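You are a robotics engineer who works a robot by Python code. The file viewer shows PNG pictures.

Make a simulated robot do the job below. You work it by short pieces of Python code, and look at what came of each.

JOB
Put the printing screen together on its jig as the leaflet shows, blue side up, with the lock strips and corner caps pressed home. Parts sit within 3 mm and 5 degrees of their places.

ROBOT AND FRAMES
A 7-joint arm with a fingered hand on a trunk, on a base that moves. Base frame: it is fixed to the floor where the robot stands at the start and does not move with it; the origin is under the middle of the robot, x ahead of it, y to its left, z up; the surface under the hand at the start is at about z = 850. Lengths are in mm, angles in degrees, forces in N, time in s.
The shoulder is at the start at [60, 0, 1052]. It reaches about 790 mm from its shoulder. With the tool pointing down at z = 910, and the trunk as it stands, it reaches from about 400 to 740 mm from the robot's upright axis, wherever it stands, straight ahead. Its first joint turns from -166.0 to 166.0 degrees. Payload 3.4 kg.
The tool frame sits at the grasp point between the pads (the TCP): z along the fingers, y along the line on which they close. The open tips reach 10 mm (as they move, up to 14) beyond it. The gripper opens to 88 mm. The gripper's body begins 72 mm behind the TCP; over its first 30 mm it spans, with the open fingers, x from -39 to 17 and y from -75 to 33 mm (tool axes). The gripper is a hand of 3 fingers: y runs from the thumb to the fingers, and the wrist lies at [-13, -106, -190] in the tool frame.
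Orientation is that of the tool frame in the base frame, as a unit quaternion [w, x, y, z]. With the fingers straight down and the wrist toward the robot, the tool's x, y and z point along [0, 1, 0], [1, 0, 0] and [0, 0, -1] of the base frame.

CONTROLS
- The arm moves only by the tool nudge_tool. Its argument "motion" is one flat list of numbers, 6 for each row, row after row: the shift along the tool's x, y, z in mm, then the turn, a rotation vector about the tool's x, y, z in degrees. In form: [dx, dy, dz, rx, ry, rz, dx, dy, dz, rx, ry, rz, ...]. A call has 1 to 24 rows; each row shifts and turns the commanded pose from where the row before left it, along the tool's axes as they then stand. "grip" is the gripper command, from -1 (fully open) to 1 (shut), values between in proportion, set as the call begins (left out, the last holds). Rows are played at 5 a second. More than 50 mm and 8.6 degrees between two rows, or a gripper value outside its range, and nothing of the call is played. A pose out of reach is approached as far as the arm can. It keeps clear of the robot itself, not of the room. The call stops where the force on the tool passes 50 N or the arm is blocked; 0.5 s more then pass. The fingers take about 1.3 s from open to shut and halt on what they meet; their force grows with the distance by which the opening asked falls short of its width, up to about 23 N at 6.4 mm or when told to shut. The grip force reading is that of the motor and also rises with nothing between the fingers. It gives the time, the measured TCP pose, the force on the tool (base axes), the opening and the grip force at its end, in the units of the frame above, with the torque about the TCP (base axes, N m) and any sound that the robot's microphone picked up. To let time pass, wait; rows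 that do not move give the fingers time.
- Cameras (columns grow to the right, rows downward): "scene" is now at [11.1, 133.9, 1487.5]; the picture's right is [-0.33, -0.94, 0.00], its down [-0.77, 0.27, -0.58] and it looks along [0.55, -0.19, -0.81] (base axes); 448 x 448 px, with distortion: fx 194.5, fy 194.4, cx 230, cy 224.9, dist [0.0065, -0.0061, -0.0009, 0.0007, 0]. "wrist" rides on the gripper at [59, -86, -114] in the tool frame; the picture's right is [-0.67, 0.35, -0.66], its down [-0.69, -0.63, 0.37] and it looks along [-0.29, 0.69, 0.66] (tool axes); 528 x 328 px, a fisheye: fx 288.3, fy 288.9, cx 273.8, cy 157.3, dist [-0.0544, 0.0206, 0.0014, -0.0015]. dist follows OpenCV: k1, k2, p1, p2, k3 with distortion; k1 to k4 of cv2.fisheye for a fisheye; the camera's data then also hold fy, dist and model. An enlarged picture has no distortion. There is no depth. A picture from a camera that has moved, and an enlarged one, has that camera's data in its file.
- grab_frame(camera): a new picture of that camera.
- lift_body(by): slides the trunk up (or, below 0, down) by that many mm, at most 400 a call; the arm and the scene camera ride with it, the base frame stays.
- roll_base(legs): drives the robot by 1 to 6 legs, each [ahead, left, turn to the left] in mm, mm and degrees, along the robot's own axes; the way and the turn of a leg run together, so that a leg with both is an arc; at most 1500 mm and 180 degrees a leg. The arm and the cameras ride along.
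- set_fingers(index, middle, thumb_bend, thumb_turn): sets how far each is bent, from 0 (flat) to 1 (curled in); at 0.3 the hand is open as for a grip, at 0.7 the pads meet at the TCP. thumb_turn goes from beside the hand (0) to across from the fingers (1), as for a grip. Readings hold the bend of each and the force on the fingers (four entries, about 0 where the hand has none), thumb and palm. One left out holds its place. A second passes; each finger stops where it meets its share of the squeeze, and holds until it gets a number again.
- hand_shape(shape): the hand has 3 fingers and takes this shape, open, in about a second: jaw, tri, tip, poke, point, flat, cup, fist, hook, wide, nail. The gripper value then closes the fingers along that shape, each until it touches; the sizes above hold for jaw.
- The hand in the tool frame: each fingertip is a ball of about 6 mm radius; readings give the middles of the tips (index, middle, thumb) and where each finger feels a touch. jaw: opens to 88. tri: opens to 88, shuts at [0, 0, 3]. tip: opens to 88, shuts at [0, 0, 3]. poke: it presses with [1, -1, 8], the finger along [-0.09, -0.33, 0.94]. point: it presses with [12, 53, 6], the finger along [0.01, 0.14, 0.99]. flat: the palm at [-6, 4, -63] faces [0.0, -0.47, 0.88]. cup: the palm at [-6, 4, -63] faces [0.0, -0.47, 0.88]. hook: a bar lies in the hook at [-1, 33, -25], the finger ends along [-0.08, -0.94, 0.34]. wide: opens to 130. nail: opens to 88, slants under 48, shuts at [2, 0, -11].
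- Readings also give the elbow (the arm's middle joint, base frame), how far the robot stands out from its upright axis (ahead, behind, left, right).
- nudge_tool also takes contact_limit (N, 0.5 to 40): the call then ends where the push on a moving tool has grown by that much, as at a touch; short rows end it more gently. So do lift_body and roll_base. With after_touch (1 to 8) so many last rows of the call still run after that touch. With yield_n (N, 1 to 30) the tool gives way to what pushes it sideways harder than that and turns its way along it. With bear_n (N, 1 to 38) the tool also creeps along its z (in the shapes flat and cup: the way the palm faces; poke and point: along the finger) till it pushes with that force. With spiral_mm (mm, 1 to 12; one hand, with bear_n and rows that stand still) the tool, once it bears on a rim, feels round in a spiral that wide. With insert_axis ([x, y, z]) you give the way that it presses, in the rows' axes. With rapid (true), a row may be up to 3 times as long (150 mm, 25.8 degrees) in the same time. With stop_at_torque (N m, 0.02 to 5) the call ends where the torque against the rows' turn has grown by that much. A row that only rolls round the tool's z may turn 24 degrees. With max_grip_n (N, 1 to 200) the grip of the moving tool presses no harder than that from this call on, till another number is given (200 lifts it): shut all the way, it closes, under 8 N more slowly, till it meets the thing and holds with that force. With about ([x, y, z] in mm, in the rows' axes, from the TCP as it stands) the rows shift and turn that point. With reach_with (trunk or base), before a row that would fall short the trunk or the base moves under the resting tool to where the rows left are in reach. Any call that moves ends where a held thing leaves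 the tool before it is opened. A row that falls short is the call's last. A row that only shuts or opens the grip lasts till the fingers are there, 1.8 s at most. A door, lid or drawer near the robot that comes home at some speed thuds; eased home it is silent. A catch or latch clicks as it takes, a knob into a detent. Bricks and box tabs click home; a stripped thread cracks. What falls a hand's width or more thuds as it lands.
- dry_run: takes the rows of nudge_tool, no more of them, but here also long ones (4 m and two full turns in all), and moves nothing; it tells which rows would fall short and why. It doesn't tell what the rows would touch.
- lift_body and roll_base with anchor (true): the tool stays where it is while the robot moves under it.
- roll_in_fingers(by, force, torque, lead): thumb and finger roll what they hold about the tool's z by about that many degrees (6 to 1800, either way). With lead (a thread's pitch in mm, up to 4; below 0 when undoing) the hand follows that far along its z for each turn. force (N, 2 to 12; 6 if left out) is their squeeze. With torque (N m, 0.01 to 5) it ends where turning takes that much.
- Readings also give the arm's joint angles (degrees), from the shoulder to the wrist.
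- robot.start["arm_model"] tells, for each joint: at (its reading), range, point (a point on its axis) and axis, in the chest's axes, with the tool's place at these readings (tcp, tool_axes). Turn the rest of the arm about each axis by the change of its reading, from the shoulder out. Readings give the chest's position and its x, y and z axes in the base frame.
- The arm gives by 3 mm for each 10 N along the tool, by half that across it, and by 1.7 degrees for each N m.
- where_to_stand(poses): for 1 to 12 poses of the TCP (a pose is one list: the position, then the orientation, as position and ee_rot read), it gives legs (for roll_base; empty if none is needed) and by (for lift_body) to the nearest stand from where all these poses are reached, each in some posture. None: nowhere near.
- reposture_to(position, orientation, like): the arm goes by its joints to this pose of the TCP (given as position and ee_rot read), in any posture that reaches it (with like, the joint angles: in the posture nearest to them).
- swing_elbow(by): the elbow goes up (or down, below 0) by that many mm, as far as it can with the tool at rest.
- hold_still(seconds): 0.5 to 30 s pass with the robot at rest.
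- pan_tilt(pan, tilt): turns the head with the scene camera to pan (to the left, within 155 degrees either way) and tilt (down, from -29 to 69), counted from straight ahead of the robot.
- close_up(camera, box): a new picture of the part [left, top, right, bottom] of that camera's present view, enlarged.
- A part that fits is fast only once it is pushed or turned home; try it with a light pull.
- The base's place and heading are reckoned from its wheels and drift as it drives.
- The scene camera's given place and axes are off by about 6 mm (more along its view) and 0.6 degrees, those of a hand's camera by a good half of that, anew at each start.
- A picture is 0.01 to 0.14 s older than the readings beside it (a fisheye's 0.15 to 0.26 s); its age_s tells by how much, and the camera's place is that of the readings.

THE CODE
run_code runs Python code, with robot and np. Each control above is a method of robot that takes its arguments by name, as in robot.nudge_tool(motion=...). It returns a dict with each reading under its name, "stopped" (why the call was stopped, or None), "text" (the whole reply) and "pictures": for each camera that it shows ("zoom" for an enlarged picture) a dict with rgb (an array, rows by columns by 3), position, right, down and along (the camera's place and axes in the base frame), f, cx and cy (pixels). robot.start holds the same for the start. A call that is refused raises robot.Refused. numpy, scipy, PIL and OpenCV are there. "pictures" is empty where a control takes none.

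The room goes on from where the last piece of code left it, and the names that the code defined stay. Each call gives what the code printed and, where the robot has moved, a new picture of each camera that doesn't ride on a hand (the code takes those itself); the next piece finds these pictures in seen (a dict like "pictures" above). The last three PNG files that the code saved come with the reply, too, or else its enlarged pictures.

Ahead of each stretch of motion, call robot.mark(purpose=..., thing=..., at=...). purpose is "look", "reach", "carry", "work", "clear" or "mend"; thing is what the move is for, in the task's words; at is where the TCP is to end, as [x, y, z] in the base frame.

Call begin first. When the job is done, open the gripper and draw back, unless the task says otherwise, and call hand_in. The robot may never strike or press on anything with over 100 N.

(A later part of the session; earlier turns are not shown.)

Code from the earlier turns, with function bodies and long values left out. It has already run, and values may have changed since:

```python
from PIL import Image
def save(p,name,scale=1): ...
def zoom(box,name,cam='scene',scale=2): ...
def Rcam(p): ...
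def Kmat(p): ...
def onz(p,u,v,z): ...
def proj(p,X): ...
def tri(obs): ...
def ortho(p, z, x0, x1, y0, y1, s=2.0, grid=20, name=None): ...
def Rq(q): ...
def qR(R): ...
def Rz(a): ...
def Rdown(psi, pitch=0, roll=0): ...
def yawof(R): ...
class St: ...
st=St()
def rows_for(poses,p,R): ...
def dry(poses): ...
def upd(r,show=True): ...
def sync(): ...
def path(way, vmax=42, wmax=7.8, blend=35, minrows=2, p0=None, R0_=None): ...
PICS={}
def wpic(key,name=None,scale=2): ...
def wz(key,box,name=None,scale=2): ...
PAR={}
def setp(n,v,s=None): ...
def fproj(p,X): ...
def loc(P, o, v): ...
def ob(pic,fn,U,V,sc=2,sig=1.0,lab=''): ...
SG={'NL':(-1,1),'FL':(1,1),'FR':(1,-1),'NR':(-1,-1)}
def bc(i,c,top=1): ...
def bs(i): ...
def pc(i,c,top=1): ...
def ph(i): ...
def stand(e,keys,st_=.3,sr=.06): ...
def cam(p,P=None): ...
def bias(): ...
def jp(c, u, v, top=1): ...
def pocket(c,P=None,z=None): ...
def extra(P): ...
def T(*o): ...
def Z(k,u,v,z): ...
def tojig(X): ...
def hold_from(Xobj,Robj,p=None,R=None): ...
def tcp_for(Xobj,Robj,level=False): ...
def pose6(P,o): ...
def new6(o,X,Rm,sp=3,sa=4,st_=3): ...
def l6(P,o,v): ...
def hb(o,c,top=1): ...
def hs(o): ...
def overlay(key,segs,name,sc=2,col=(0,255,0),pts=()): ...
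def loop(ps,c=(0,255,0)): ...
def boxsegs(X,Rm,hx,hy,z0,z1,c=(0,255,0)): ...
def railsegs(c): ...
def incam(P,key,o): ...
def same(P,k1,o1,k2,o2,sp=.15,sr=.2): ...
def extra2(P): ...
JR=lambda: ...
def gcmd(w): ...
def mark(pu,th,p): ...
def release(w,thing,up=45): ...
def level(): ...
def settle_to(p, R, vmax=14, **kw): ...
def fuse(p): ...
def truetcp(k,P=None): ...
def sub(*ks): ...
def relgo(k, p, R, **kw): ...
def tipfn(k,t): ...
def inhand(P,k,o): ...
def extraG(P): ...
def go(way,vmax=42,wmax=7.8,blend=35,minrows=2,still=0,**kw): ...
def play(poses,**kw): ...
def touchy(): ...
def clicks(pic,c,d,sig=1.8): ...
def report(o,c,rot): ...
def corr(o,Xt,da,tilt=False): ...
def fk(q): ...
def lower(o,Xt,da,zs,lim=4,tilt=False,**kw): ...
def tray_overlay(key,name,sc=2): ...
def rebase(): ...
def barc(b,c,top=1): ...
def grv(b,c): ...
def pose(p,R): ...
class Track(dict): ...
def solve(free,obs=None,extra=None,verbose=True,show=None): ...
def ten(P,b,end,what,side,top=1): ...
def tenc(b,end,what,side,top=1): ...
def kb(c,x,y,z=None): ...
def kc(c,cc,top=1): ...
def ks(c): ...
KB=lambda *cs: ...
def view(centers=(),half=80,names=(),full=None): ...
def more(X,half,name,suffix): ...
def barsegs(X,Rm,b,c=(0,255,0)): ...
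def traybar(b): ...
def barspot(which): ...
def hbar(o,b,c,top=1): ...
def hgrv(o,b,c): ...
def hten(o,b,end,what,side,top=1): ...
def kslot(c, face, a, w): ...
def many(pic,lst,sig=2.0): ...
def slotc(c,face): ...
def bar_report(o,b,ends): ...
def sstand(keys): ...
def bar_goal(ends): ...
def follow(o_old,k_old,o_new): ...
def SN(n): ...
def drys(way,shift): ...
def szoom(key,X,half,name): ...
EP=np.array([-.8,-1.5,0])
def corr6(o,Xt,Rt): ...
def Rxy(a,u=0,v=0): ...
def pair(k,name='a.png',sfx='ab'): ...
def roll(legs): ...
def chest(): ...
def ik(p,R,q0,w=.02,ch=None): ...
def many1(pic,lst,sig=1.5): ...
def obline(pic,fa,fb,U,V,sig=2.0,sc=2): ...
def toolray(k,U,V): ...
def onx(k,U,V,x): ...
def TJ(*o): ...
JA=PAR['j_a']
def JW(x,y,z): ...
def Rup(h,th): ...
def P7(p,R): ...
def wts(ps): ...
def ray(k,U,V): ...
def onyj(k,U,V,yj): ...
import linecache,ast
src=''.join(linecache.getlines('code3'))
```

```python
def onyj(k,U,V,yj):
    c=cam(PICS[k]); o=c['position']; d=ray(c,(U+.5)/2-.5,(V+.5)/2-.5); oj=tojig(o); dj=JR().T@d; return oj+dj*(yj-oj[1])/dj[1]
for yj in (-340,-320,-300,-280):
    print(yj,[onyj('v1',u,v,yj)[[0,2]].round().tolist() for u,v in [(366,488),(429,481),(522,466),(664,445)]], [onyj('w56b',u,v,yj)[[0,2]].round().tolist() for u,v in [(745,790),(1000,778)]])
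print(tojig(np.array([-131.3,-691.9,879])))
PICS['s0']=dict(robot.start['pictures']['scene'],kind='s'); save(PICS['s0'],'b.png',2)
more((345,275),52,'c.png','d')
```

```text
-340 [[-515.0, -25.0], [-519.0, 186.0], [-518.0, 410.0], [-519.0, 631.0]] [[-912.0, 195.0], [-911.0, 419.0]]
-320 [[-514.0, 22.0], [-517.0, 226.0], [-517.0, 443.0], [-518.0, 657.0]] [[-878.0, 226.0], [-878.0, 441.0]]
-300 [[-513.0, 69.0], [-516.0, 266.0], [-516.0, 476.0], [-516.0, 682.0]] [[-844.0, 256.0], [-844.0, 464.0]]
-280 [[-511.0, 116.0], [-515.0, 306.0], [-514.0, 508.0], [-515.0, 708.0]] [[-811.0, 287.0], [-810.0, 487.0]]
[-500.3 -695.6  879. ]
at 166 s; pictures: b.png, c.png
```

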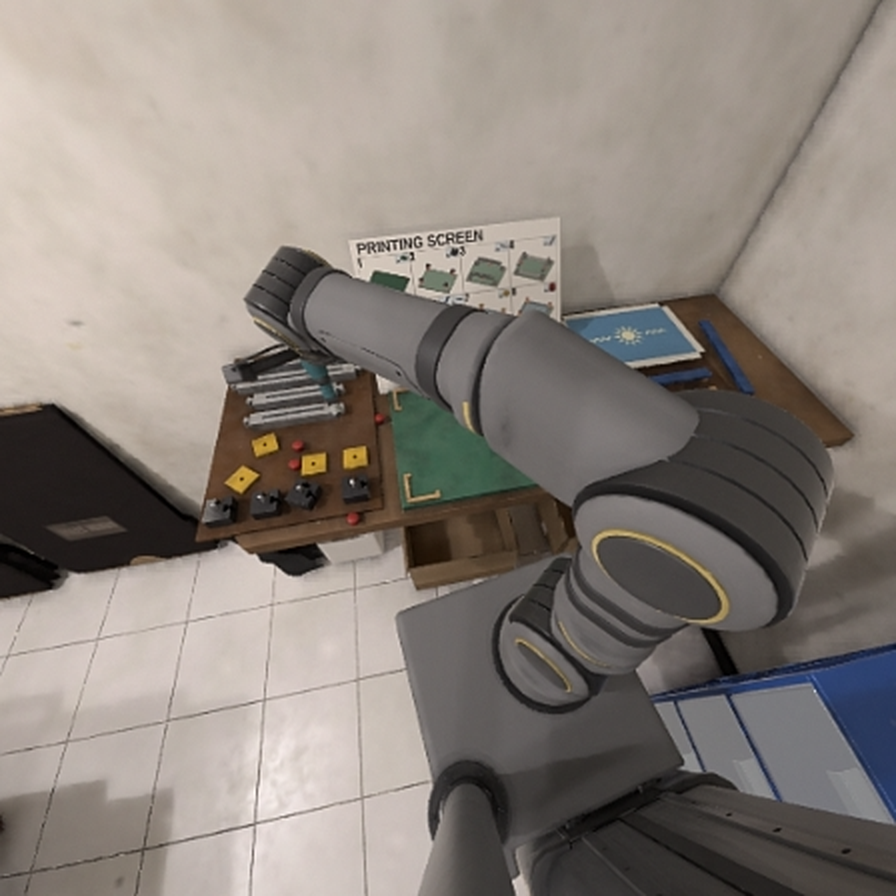

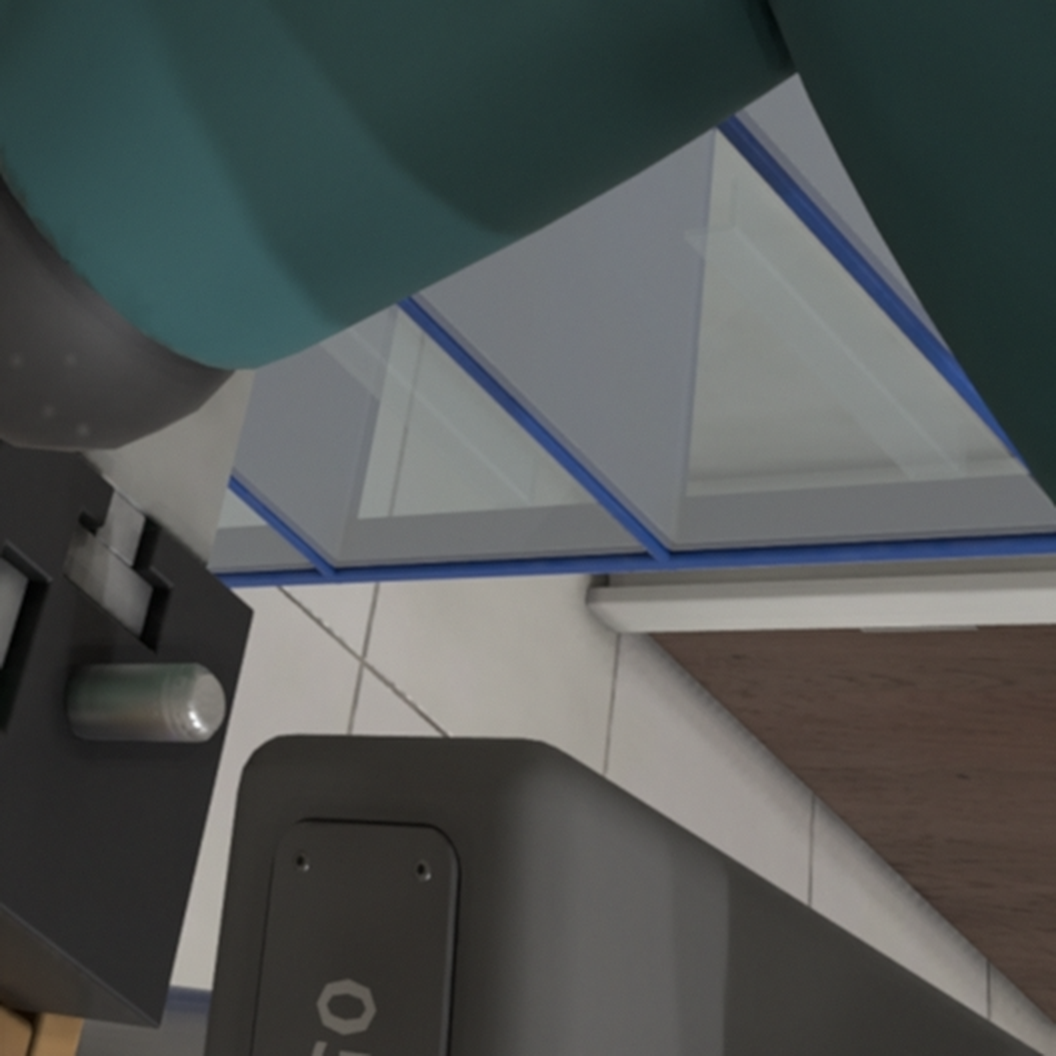

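```python
def ikb(p,R,base,cz,q0):
    # base: (xj,yj,heading world)
    b=JW(base[0],base[1],0); Q=Rz(-base[2]); return ik(Q@(np.array(p)-b),Q@R,q0,ch=np.array([0,0,cz]))
def tipp(Xj,th,f=(-2,18,3),h=None):
    R=Rup(JA if h is None else h,th); return JW(*Xj)-R@np.array(f,float),R
q=np.array(st.last['joint angles'])
print(tojig(np.array([15.5,128,0])))
for base in [(-370,-15,-12),(-370,-30,-15)]:
  for cz in (983,1040):
    print(base,cz,JW(base[0],base[1],0))
    q0=[-35,40,0,60,0,60,130]
    for X,th in [((101,-386,866),49),((101,-386,888),24),((90,-386,950),19)]:
        s,e=ikb(*tipp(X,th),base,cz,q0); print('  ',th,s.round(),round(e,1))
for base in [(-470,140,-12),(-500,200,-12),(-500,250,-12),(-540,250,-12)]:
  for cz in (983,):
    print(base,cz,JW(base[0],base[1],0))
    q0=[-35,10,0,100,0,60,130]
    for X,th in [((-92,0,950),19),((-92,0,905),24),((-105,0,897),65)]:
        s,e=ikb(*tipp(X,th),base,cz,q0); print('  ',th,s.round(),round(e,1))
```

```text
[-470.8  136.8    0. ]
(-370, -15, -12) 983 [ 93.9 -36.6   0. ]
   49 [ 29.  47. -19.  60.  17.  73. 129.] 0.0
   24 [ 34.  32. -18.  86.  42.  52. 105.] 0.0
   19 [ 32.  25. -23.  87.  46.  57. 103.] 0.0
(-370, -15, -12) 1040 [ 93.9 -36.6   0. ]
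   49 [ 29.  50. -18.  64.  18.  65. 128.] 0.0
   24 [ 38.  37. -13.  89.  45.  45.  99.] 0.0
   19 [ 35.  29. -20.  92.  50.  50.  96.] 0.0
(-370, -30, -15) 983 [ 91.7 -51.4   0. ]
   49 [ 23.  43. -19.  65.  17.  71. 130.] 0.0
   24 [ 28.  29. -19.  90.  42.  50. 105.] 0.0
   19 [ 26.  22. -24.  91.  45.  55. 103.] 0.0
(-370, -30, -15) 1040 [ 91.7 -51.4   0. ]
   49 [ 24.  47. -18.  69.  18.  63. 129.] 0.0
   24 [ 33.  34. -13.  93.  46.  42.  99.] 0.0
   19 [ 29.  26. -20.  96.  50.  48.  96.] 0.0
(-470, 140, -12) 983 [ 16.8 131.    0. ]
   19 [  0. -28. -26. 141.   8.  35. 145.] 0.0
   24 [ -2. -21. -28. 142.   9.  31. 143.] 0.0
   65 [-10.   8. -28. 110.  -1.  74. 158.] 0.0
(-500, 200, -12) 983 [ -4.5 194.6   0. ]
   19 [ -5. -14. -39. 129.  20.  37. 127.] 0.0
   24 [ -3.  -6. -38. 129.  25.  35. 123.] 0.0
   65 [ -2.  20. -29.  97.   3.  76. 148.] 0.0
(-500, 250, -12) 983 [  2.6 244.1   0. ]
   19 [  1.  -4. -43. 121.  33.  43. 111.] 0.0
   24 [  7.   3. -37. 121.  36.  41. 109.] 0.0
   65 [  6.  25. -29.  89.   5.  78. 141.] 0.0
(-540, 250, -12) 983 [-37.  249.8   0. ]
   19 [  6.   4. -35. 114.  38.  43. 112.] 0.0
   24 [ 10.  10. -30. 114.  38.  41. 112.] 0.0
   65 [  9.  33. -25.  78.   7.  82. 143.] 0.0
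at 166 s; pictures: none, as the robot has not moved
```

```python
def roll(legs,**kw):
    b0=np.array(st.last['robot x, y, heading'],float)
    r=robot.roll_base(legs=legs,**kw); b1=np.array(r['robot x, y, heading'],float)
    if not kw.get('anchor'):
        Q=Rz(b1[2]-b0[2]); st.cp=Q@(st.cp-np.r_[b0[:2],0])+np.r_[b1[:2],0]; st.cR=Q@st.cR
    upd(r); print('base',b1,'jig',tojig(np.r_[b1[:2],0])[:2].round(),r['joint angles'],r['stands out']); return r
Q=Rz(-12); pe=Q@(st.cp-[15.5,128,0])+[88,-33,0]
mark('reach','mesh',JW(100,-386,885))
r=roll([[82,-157,-12]])
```

```text
t 168.1 stop: None | p [ 528.5 -182.6  958.9] yaw -109.5 tz [-0.2 -0.5] | F [0.1, -0.4, 0.0] T [-0.01, -0.02, 0.01] w 40.3 g 0.1 | cmd-meas [1.8 5.7 5.1]
base [ 82.1 -29.  -11.8] jig [-383.   -9.] [-38.4, 20.8, -38.1, 92.6, -25.0, 78.5, 106.0] [559.0, 277.0, 279.0, 281.0]
at 168 s; pictures: scene
```

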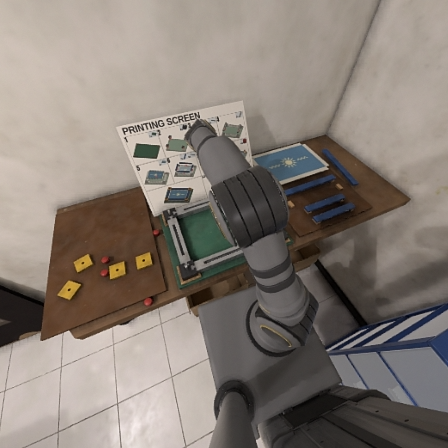

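```python
sync()
k=view([JW(110,-150,895),JW(110,-330,880),JW(-50,-386,875),JW(-110,-150,895)],half=[45,60,55,45],names=[None,'b.png','c.png',None],full='a.png')
```

```text
view w57
at 168 s; pictures: a.png, b.png, c.png
```

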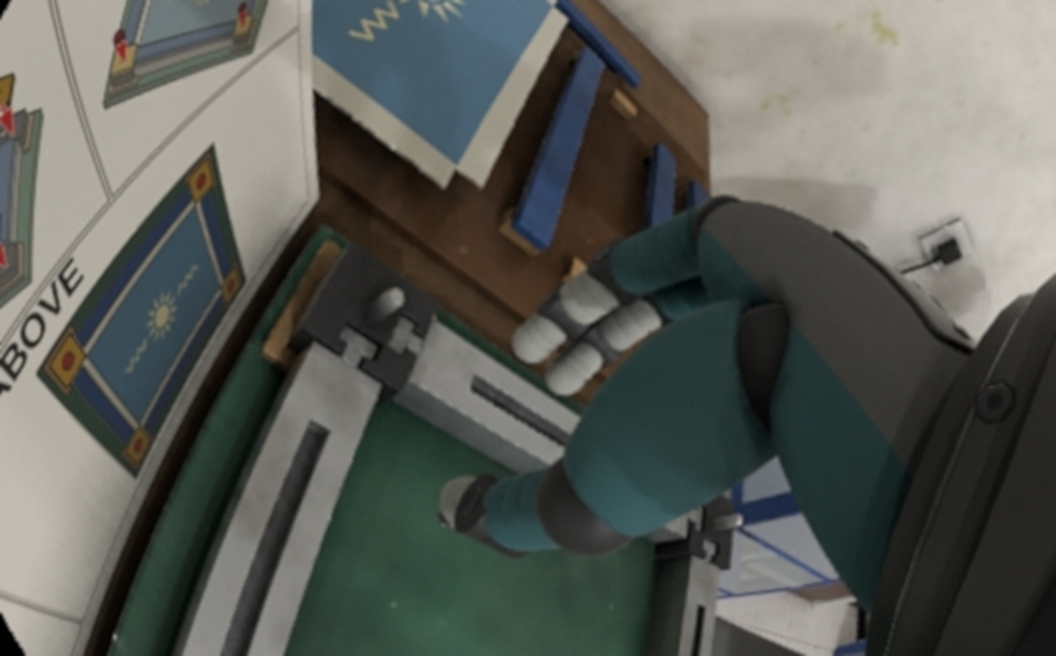

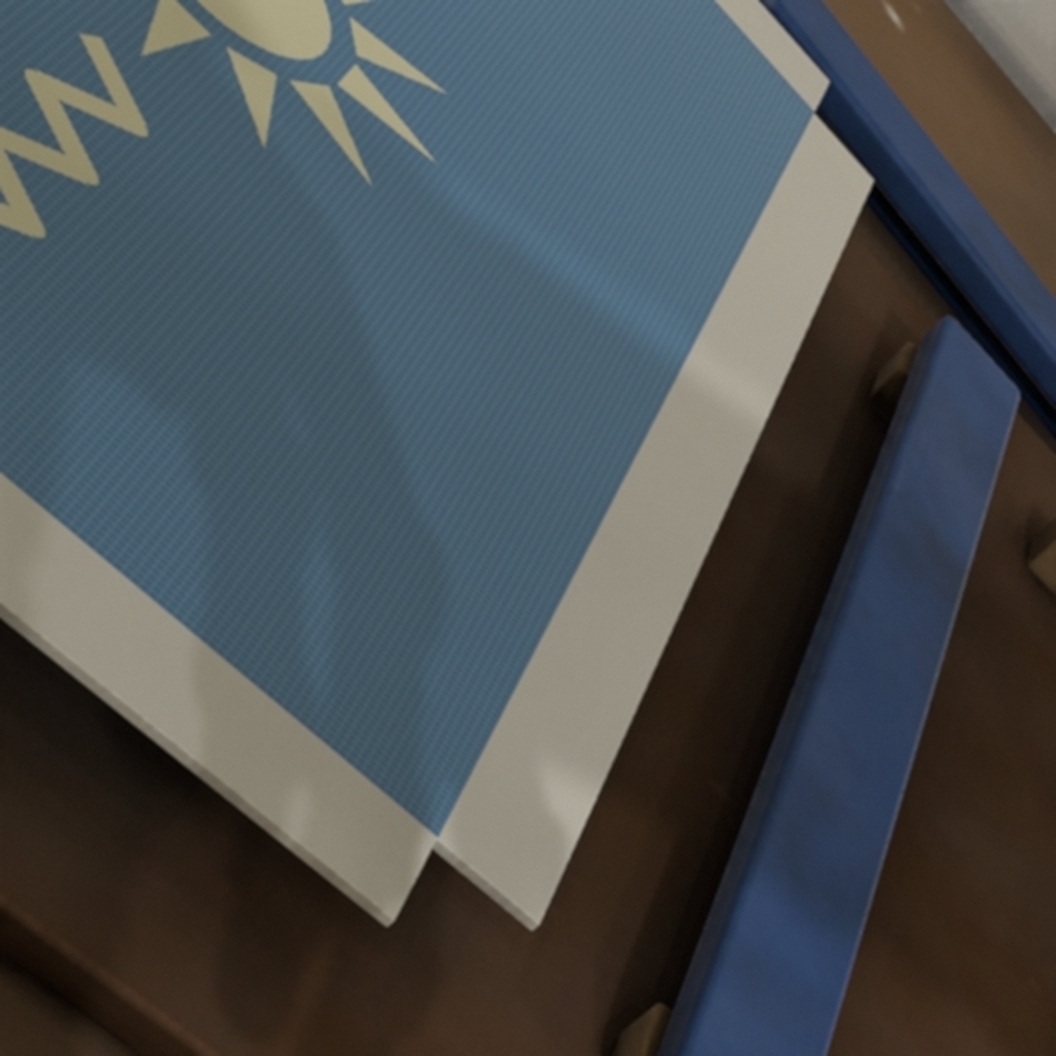

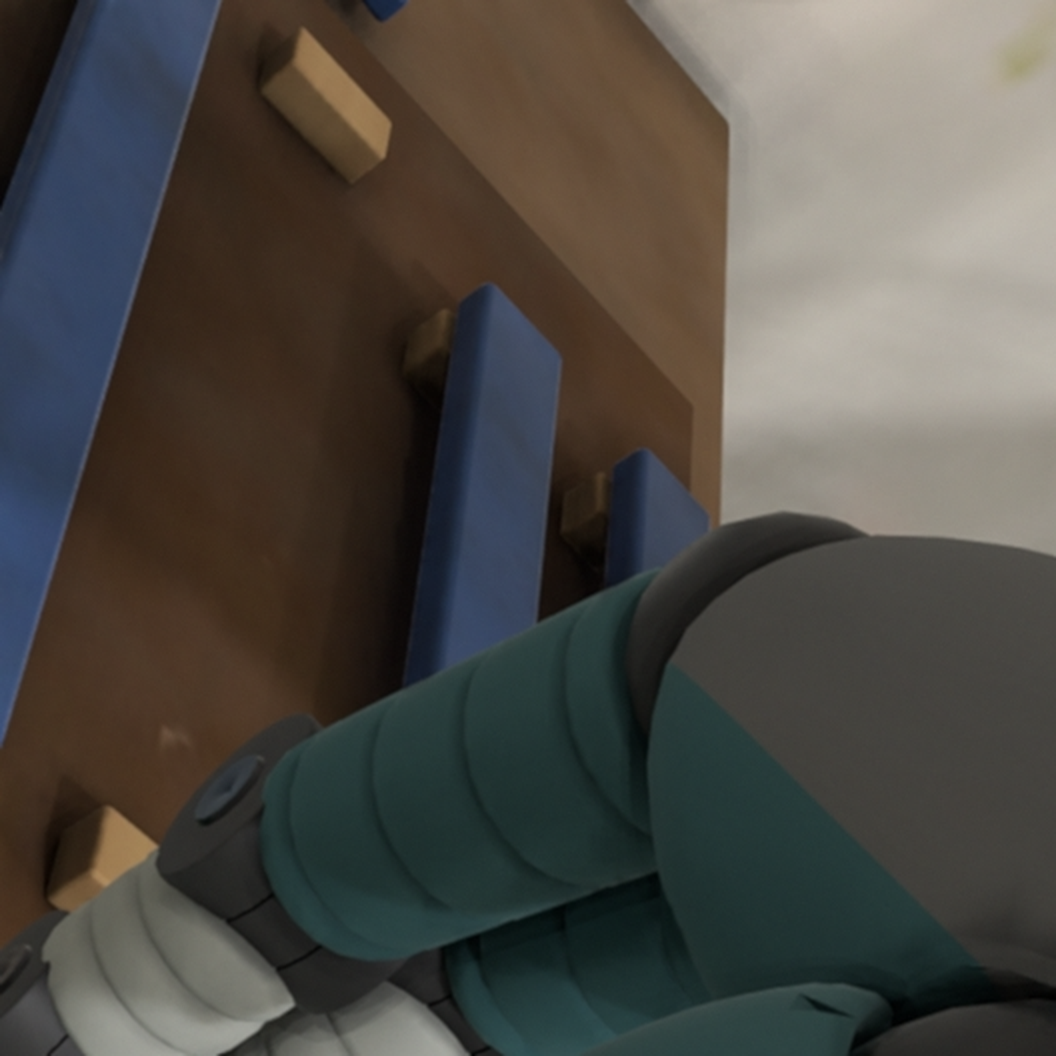

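```python
save(PICS['w57a'],'a.png',2); save(PICS['w57d'],'b.png',2); more(JW(55,-265,872),30,'c.png','e')
```

```text
at 168 s; pictures: a.png, b.png, c.png
```

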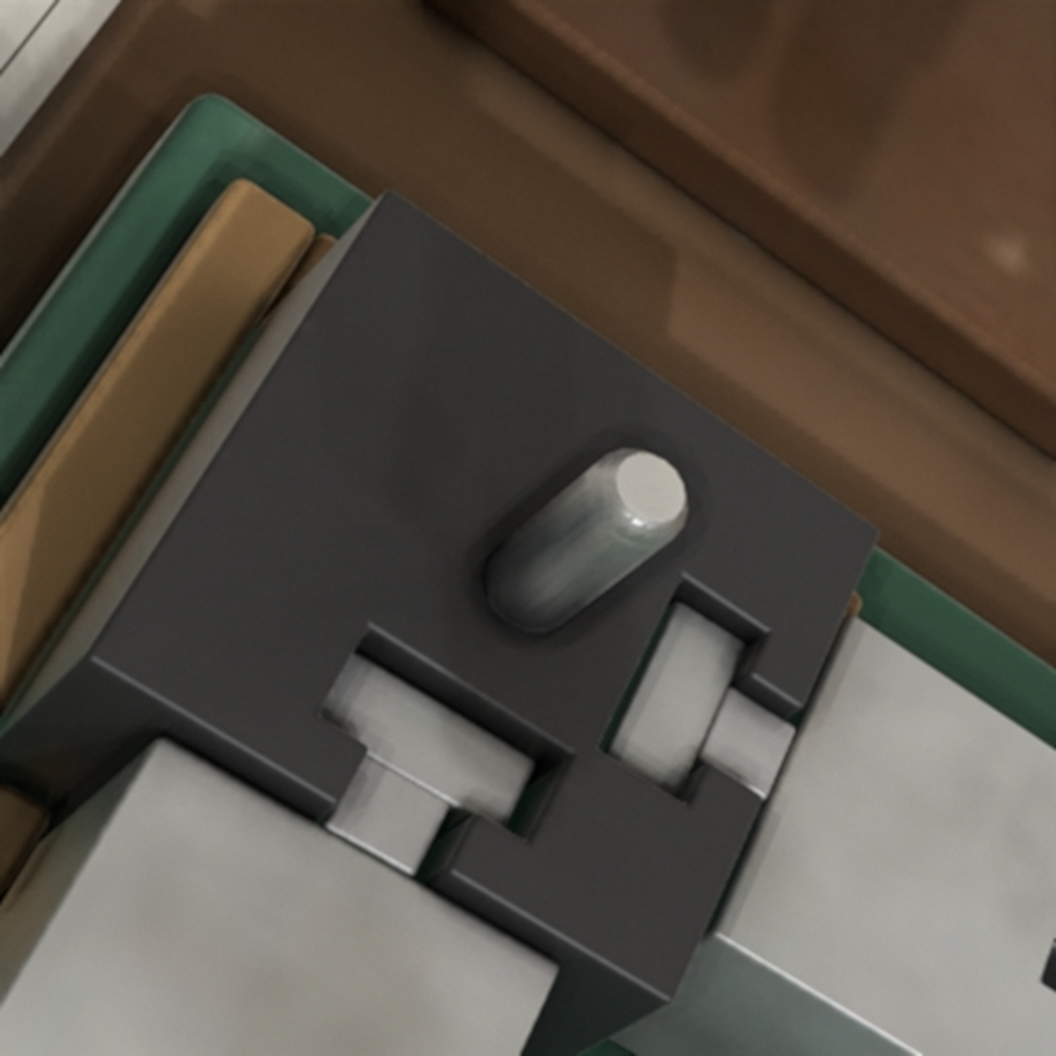

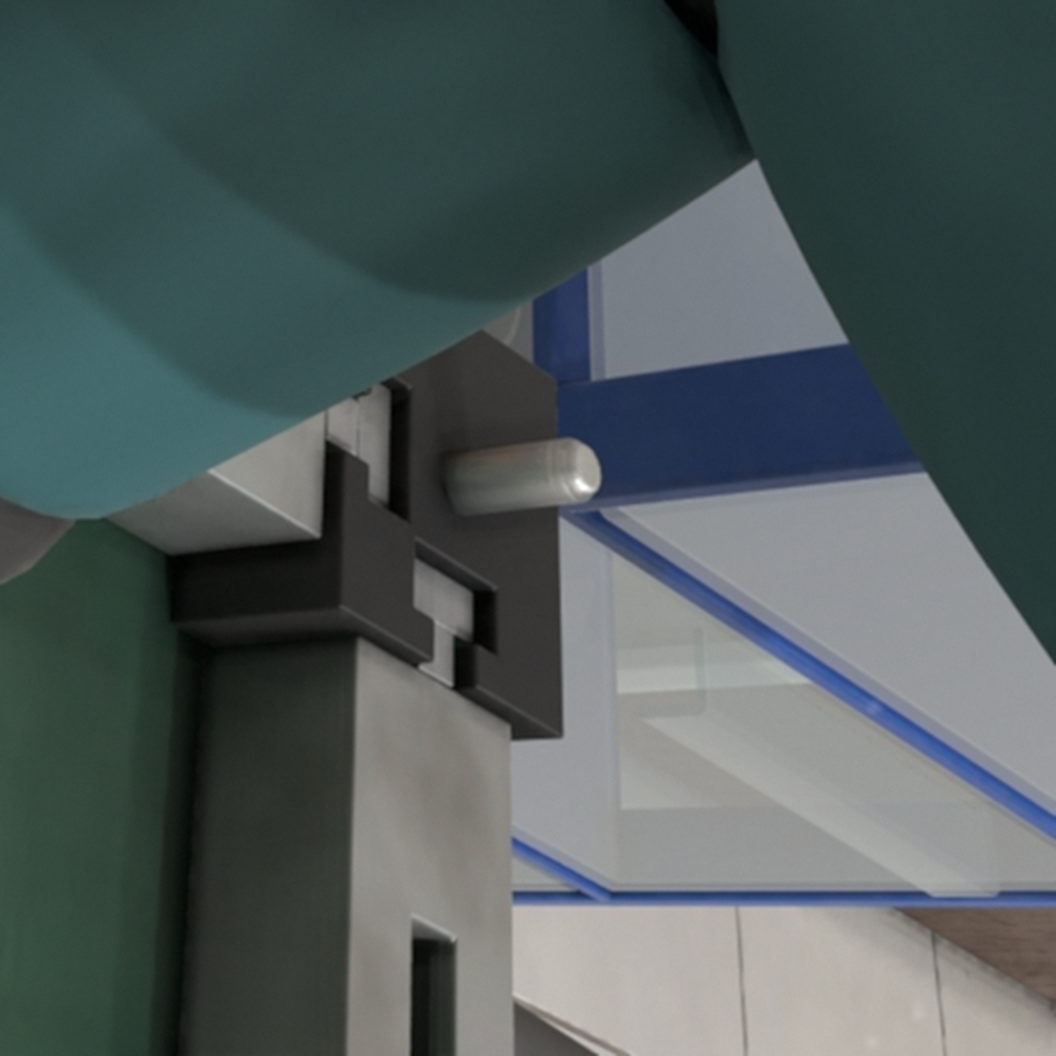

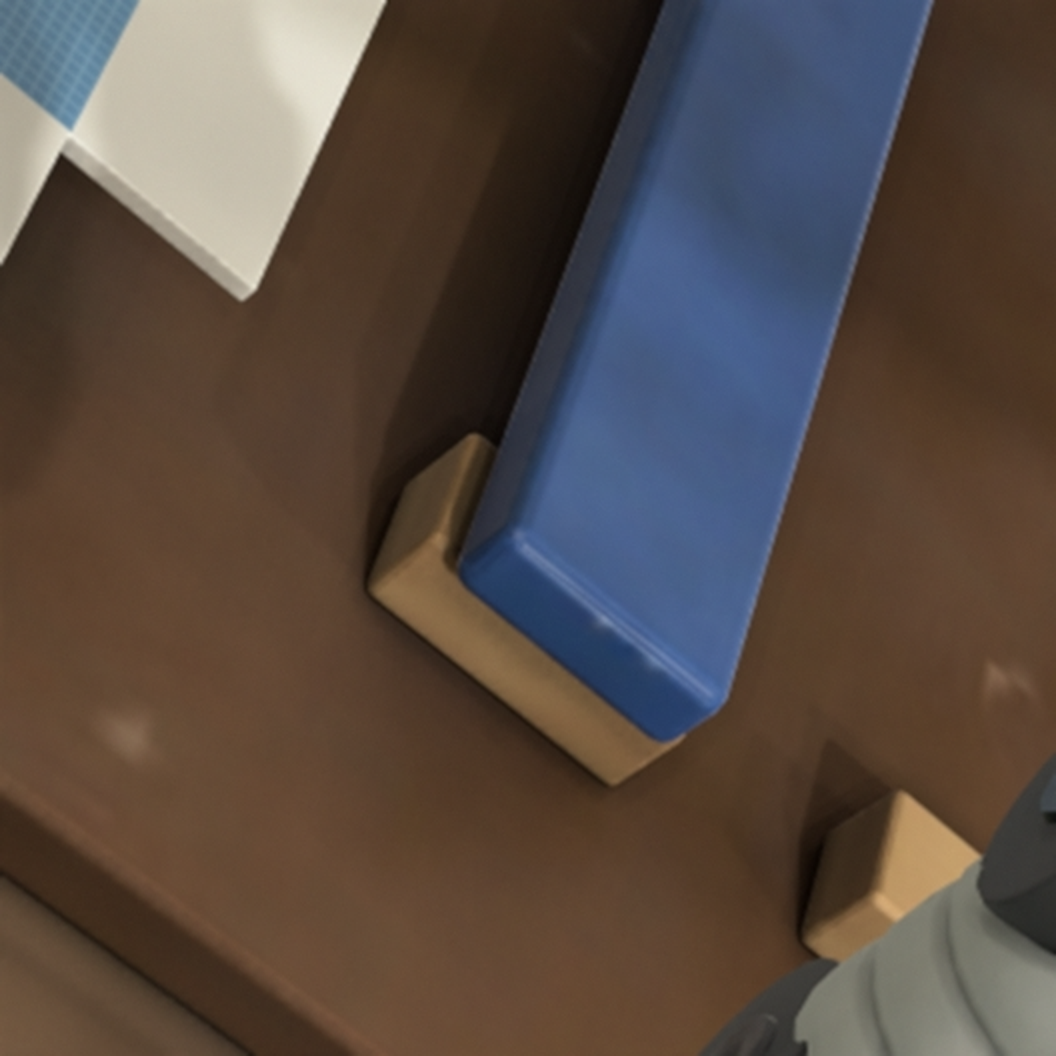

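```python
szoom('x1',JW(170,-440,880),48,'a.png'); szoom('x2',JW(-20,-420,875),48,'b.png'); szoom('x3',JW(0,150,890),45,'c.png')
```

```text
at 168 s; pictures: a.png, b.png, c.png
```

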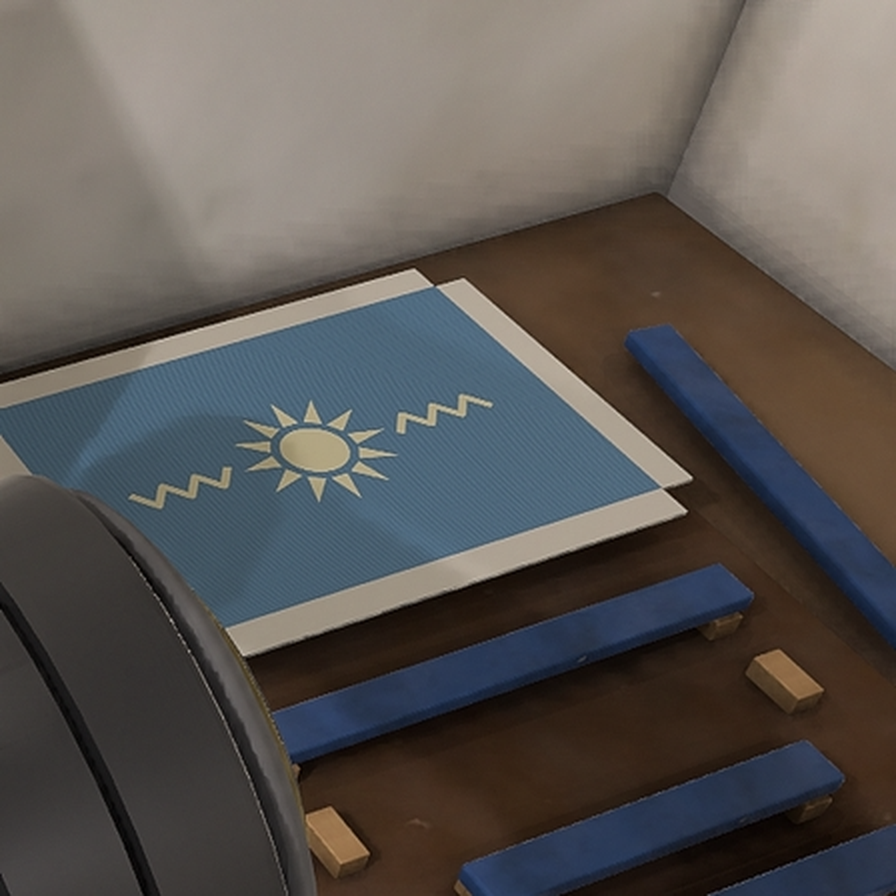

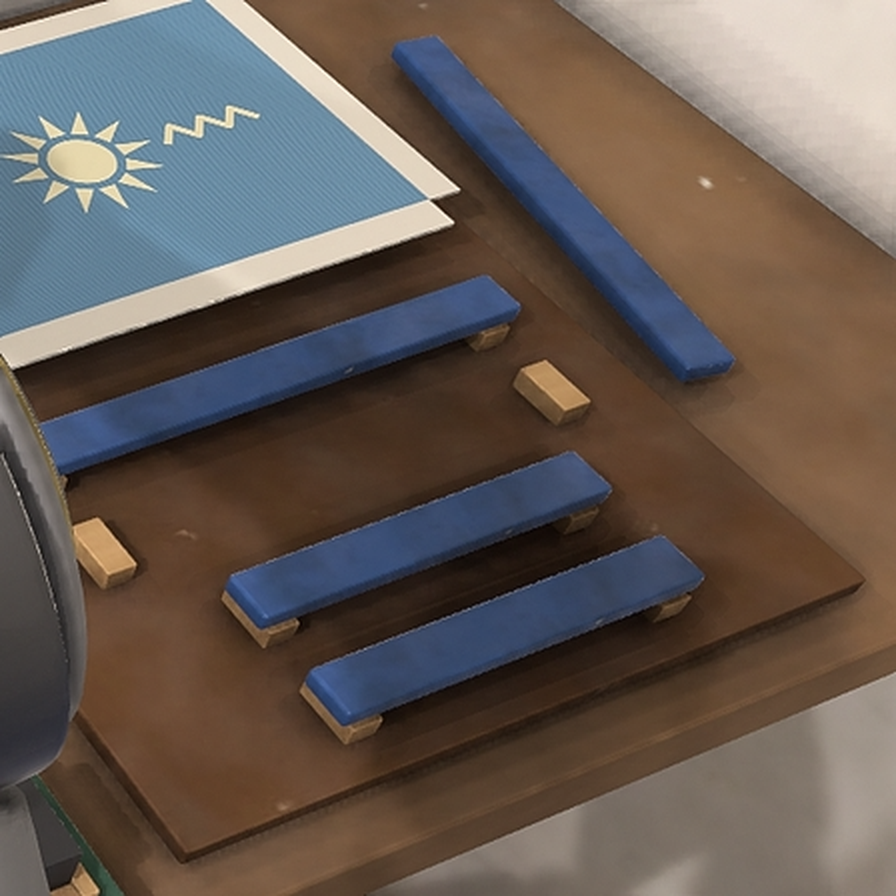

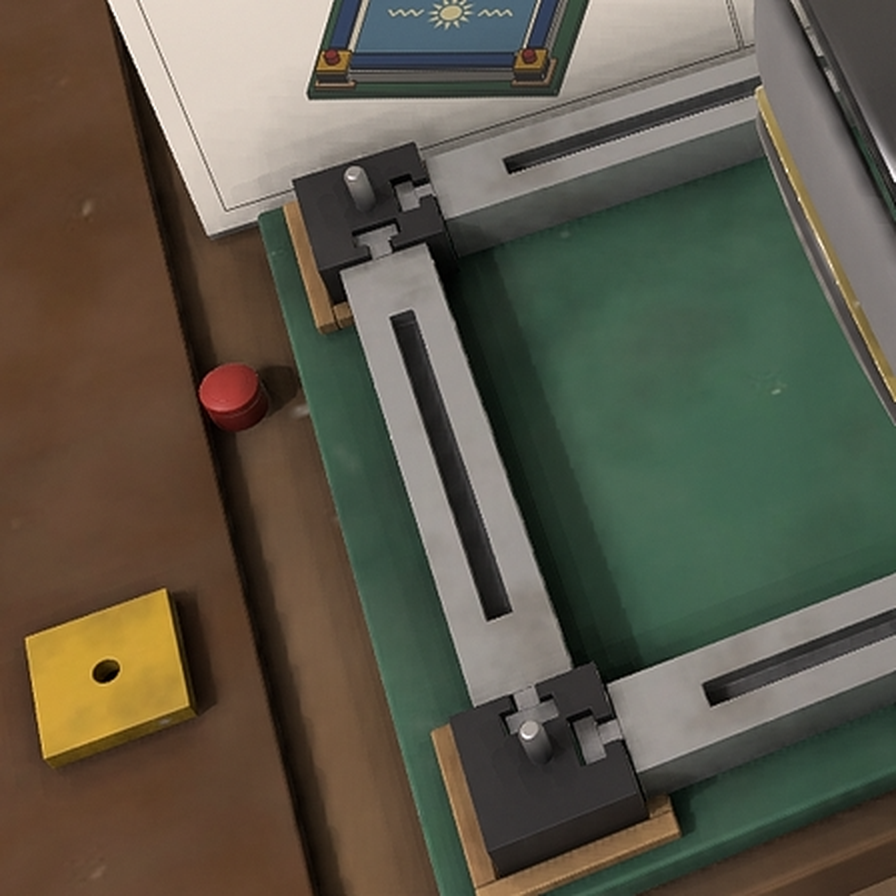

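```python
def kj(c,cc,top=1):
    t=JR()@np.array([SG[cc][0],SG[cc][1],0.]); best=max(SG,key=lambda n:(Rz(PAR['k'+c+'_a'])@np.array([SG[n][0],SG[n][1],0.]))@t); return kc(c,best,top)
def mp(o,cc,kind='b',top=1):
    sx,sy=SG[cc]
    return lambda P:l6(P,o,[sx*(P['MW']/2+(kind=='x')*P['MH']),sy*(P['ML']/2+(kind=='y')*P['MH']),-(1-top)*P['MT']])
def mc(o): return lambda P:l6(P,o,[0,0,0])
def ap(o,L,cc,top=1,ins=.4):
    sx,sy=SG[cc]
    return lambda P:l6(P,o,[sx*(P['AW']/2-ins),sy*(P[L]/2-ins),-ins if top else -P['AH']+ins])
for n,v,s in [('MW',174,2),('ML',254,2),('MH',17,1),('MT',1.5,.5),('AW',24,1),('AH',8,1),('AL',249,3),('AS',169,3)]: setp(n,v,s)
M0=new6('m0',JW(194,-386,881),JR(),sp=5,st_=.1)
A1=new6('A1',JW(50,-386,875),JR(),sp=5,st_=.1);A2=new6('A2',JW(-50,-386,875),JR(),sp=5,st_=.1);A3=new6('A3',JW(-100,-386,875),JR(),sp=5,st_=.1)
A4=new6('A4',JW(107,-585,864),Rz(JA-95),sp=15,sa=10,st_=15)
for a in 'xyz': setp('e57_d'+a,EP['xyz'.index(a)],6 if a!='z' else 1.5)
setp('e57_rz',0,.6)
Sx=sstand(['x1','x2','x3']); ex=Sx[0][:-3]
for a in 'xy': setp(ex+'_d'+a,0,6)
setp(ex+'_rz',0,.6)
Su=sstand(['u1','u2','u3','u4']); Sm=sstand(['M1','M2']); em=Sm[0][:-3]
for a in 'xyz': setp(em+'_d'+a,0,1)
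many('w57a',[(kj('FR','FR'),(388,191)),(kj('FR','NR'),(878,531)),(kj('FR','NL'),(668,997)),(kj('FR','FL'),(92,656)),(ks('FR'),(651,486))])
many('w57d',[(kj('NR','FL'),(342,608)),(kj('NR','NL'),(562,738)),(kj('NR','NR'),(556,378)),(kj('NR','FL',0),(172,622)),(ks('NR'),(588,471))])
many('w57b',[(mp('m0','NL'),(437,835)),(mp('m0','NL','y'),(393,920)),(mp('m0','NL','x'),(541,923)),(mp('m0','NR'),(814,112)),(mp('m0','NR','x'),(875,179)),(mp('m0','NR','y'),(830,81)),
   (ap('A1','AL','FR'),(951,316)),(ap('A1','AL','NR'),(1021,393))])
many('w57e',[(mp('m0','NL'),(70,133)),(mp('m0','NL','x'),(256,289)),(mp('m0','NL','x',0),(243,301)),(ap('A1','AL','FL'),(519,536)),(ap('A1','AL','NL'),(724,700)),(ap('A1','AL','FL',0),(460,574)),(ap('A1','AL','NL',0),(666,741))],sig=3)
many('w57c',[(ap('A2','AS','FR'),(491,284)),(ap('A2','AS','NR'),(561,355)),(ap('A3','AS','FR'),(646,449)),(ap('A3','AS','NR'),(709,516))],sig=3)
many('x3',[(kj('FL','FL'),(292,179)),(kj('FL','FR'),(415,143)),(kj('FL','NL'),(321,271)),(ks('FL'),(354,173)),(kj('NL','FL'),(450,716)),(kj('NL','FR'),(595,662)),(kj('NL','NL'),(492,852)),(kj('NL','NR'),(645,794)),(ks('NL'),(530,729))])
many('x1',[(mp('m0','FR'),(435,287)),(mp('m0','FR','x'),(415,269)),(mp('m0','FR','y'),(464,279)),(mp('m0','NR'),(662,488)),(mp('m0','NR','x'),(688,510)),(mp('m0','NR','y'),(692,478)),(mc('m0'),(315,451)),
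  (ap('A1','AL','FR'),(721,564)),(ap('A1','AL','NR'),(754,595)),(ap('A2','AS','FR'),(808,741)),(ap('A2','AS','NR'),(844,776)),(ap('A4','AL','FL'),(671,325)),(ap('A4','AL','NL'),(631,331))])
many('x2',[(mp('m0','NR'),(429,200)),(mp('m0','NR','x'),(454,222)),(mp('m0','NR','y'),(460,189)),(mc('m0'),(82,161)),
  (ap('A1','AL','FR'),(487,275)),(ap('A1','AL','NR'),(520,306)),(ap('A2','AS','FR'),(575,451)),(ap('A2','AS','NR'),(611,487)),(ap('A2','AS','FL'),(233,576)),(ap('A2','AS','NL'),(267,617)),
  (ap('A3','AS','FR'),(665,536)),(ap('A3','AS','NR'),(704,574)),(ap('A3','AS','FL'),(312,669)),(ap('A3','AS','NL'),(349,713)),
  (ap('A4','AL','FL'),(437,36)),(ap('A4','AL','NL'),(397,43)),(ap('A4','AL','FR'),(734,361)),(ap('A4','AL','NR'),(689,370))])
many('M2',[(mp('m0','FL'),(47,308)),(mp('m0','FL','x'),(33,285)),(mp('m0','FR'),(585,234)),(mp('m0','FR','x'),(567,212)),(mp('m0','FR','y'),(622,230)),(mp('m0','NR'),(793,486)),(mp('m0','NR','x'),(817,516)),(mp('m0','NR','y'),(833,480)),(mp('m0','NL'),(198,576)),(mp('m0','NL','x'),(216,608)),(mp('m0','NL','y'),(158,584)),(mc('m0'),(405,393)),
  (ap('A1','AL','FL'),(254,669)),(ap('A1','AL','NL'),(275,713)),(ap('A1','AL','FR'),(841,576)),(ap('A1','AL','NR'),(872,614)),(ap('A4','AL','FL'),(854,311)),(ap('A4','AL','NL'),(806,312))])
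many('M1',[(ap('A4','AL','FR'),(795,515)),(ap('A4','AL','NR'),(753,517)),(ap('A4','AL','FL'),(610,229)),(ap('A4','AL','NL'),(577,230)),(ap('A2','AS','FR'),(638,563)),(ap('A2','AS','NR'),(662,594)),(ap('A3','AS','FR'),(695,637)),(ap('A3','AS','NR'),(720,670)),(mp('m0','NL'),(142,420)),(mp('m0','NR'),(567,355))])
many('w15b',[(mp('m0','NL'),(505,837)),(mp('m0','NR'),(783,332)),(mp('m0','NR','x'),(819,385)),(mp('m0','NL','y'),(466,903)),(ap('A1','AL','FR'),(863,488)),(ap('A1','AL','NR'),(907,548)),(ap('A4','AL','FR'),(996,610)),(ap('A4','AL','NR'),(978,626)),(ap('A4','AL','NR',0),(967,641))],sig=3)
def tie(P): return [(P[ex+'_rz']-P['e57_rz'])/.15]
DIM=['MW','ML','MH','MT','AW','AH','AL','AS']
solve(st.S+Sx+Sm+SN(15)+M0+A1+A2+A3+A4+DIM,sub('w57','x1','x2','x3','M1','M2','w15'),extra=tie,show=st.S+Sx+Sm+A4+DIM)
for o in ('m0','A1','A2','A3','A4'): print(o,tojig(pose6(PAR,o)[0]).round(1),round(PAR[o+'_a']-JA,2),round(PAR[o+'_u'],1),round(PAR[o+'_v'],1))
```

```text
e57_dx=-1.36(0.17), e57_dy=-4.76(0.23), e57_dz=-0.44(0.33), e57_rx=0.02(0.06), e57_ry=-0.01(0.06), e57_rz=-0.29(0.07), es58_dx=-1.05(0.71), es58_dy=-1.83(0.40), es58_dz=0.04(0.92), es58_rx=-0.02(0.08), es58_ry=0.01(0.10), es58_rz=-0.29(0.08), es60_dx=-0.11(0.84), es60_dy=0.00(0.75), es60_dz=0.08(0.81), es60_rx=-0.00(0.09), es60_ry=0.02(0.11), es60_rz=-0.00(0.09), A4_x=482.52(0.96), A4_y=-673.15(1.85), A4_z=864.71(1.21), A4_a=-107.33(0.41), A4_u=0.10(0.37), A4_v=0.35(2.80), MW=173.72(1.00), ML=254.32(0.86), MH=17.63(0.29), MT=1.60(0.40), AW=22.98(0.36), AH=7.88(0.51), AL=246.72(1.00), AS=166.68(1.08)
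rms 0.35 []
m0 [ 193.3 -385.6  881.5] 0.05 -0.0 -0.0
A1 [  48.1 -385.5  876.4] 0.06 0.0 0.0
A2 [ -51.9 -385.7  876.4] 0.02 0.0 0.0
A3 [-101.7 -385.5  876.5] -0.2 -0.0 -0.0
A4 [ 104.7 -590.3  864.7] -99.21 0.1 0.4
at 168 s; pictures: none, as the robot has not moved
```

```python
def bright(k,name,g=.4,box=None,sc=2):
    a=(np.asarray(PICS[k]['rgb'])/255.)**g*255; im=Image.fromarray(a.astype('uint8')); im=im.resize((im.width*sc,im.height*sc),Image.LANCZOS); im.save(name)
bright('w4b','a.png',.35)
print([k for k in PICS if k.startswith('w') and k[-1].isdigit() and (lambda c,X:(X-c['position'])@c['along']>0 and 0<proj(c,X)[0][0]<528 and 0<proj(c,X)[0][1]<328)(cam(PICS[k]),JW(130,-260,865))])
bright('w55','b.png',.4); bright('w44','c.png',.4)
```

```text
['w2', 'w3', 'w4', 'w5', 'w6', 'w7', 'w8', 'w9', 'w10', 'w11', 'w12', 'w15', 'w16', 'w18', 'w19', 'w20', 'w32', 'w34', 'w35', 'w36', 'w37', 'w38', 'w39', 'w40', 'w41', 'w42', 'w44', 'w46', 'w47', 'w48', 'w56', 'w57']
at 168 s; pictures: a.png, b.png, c.png
```

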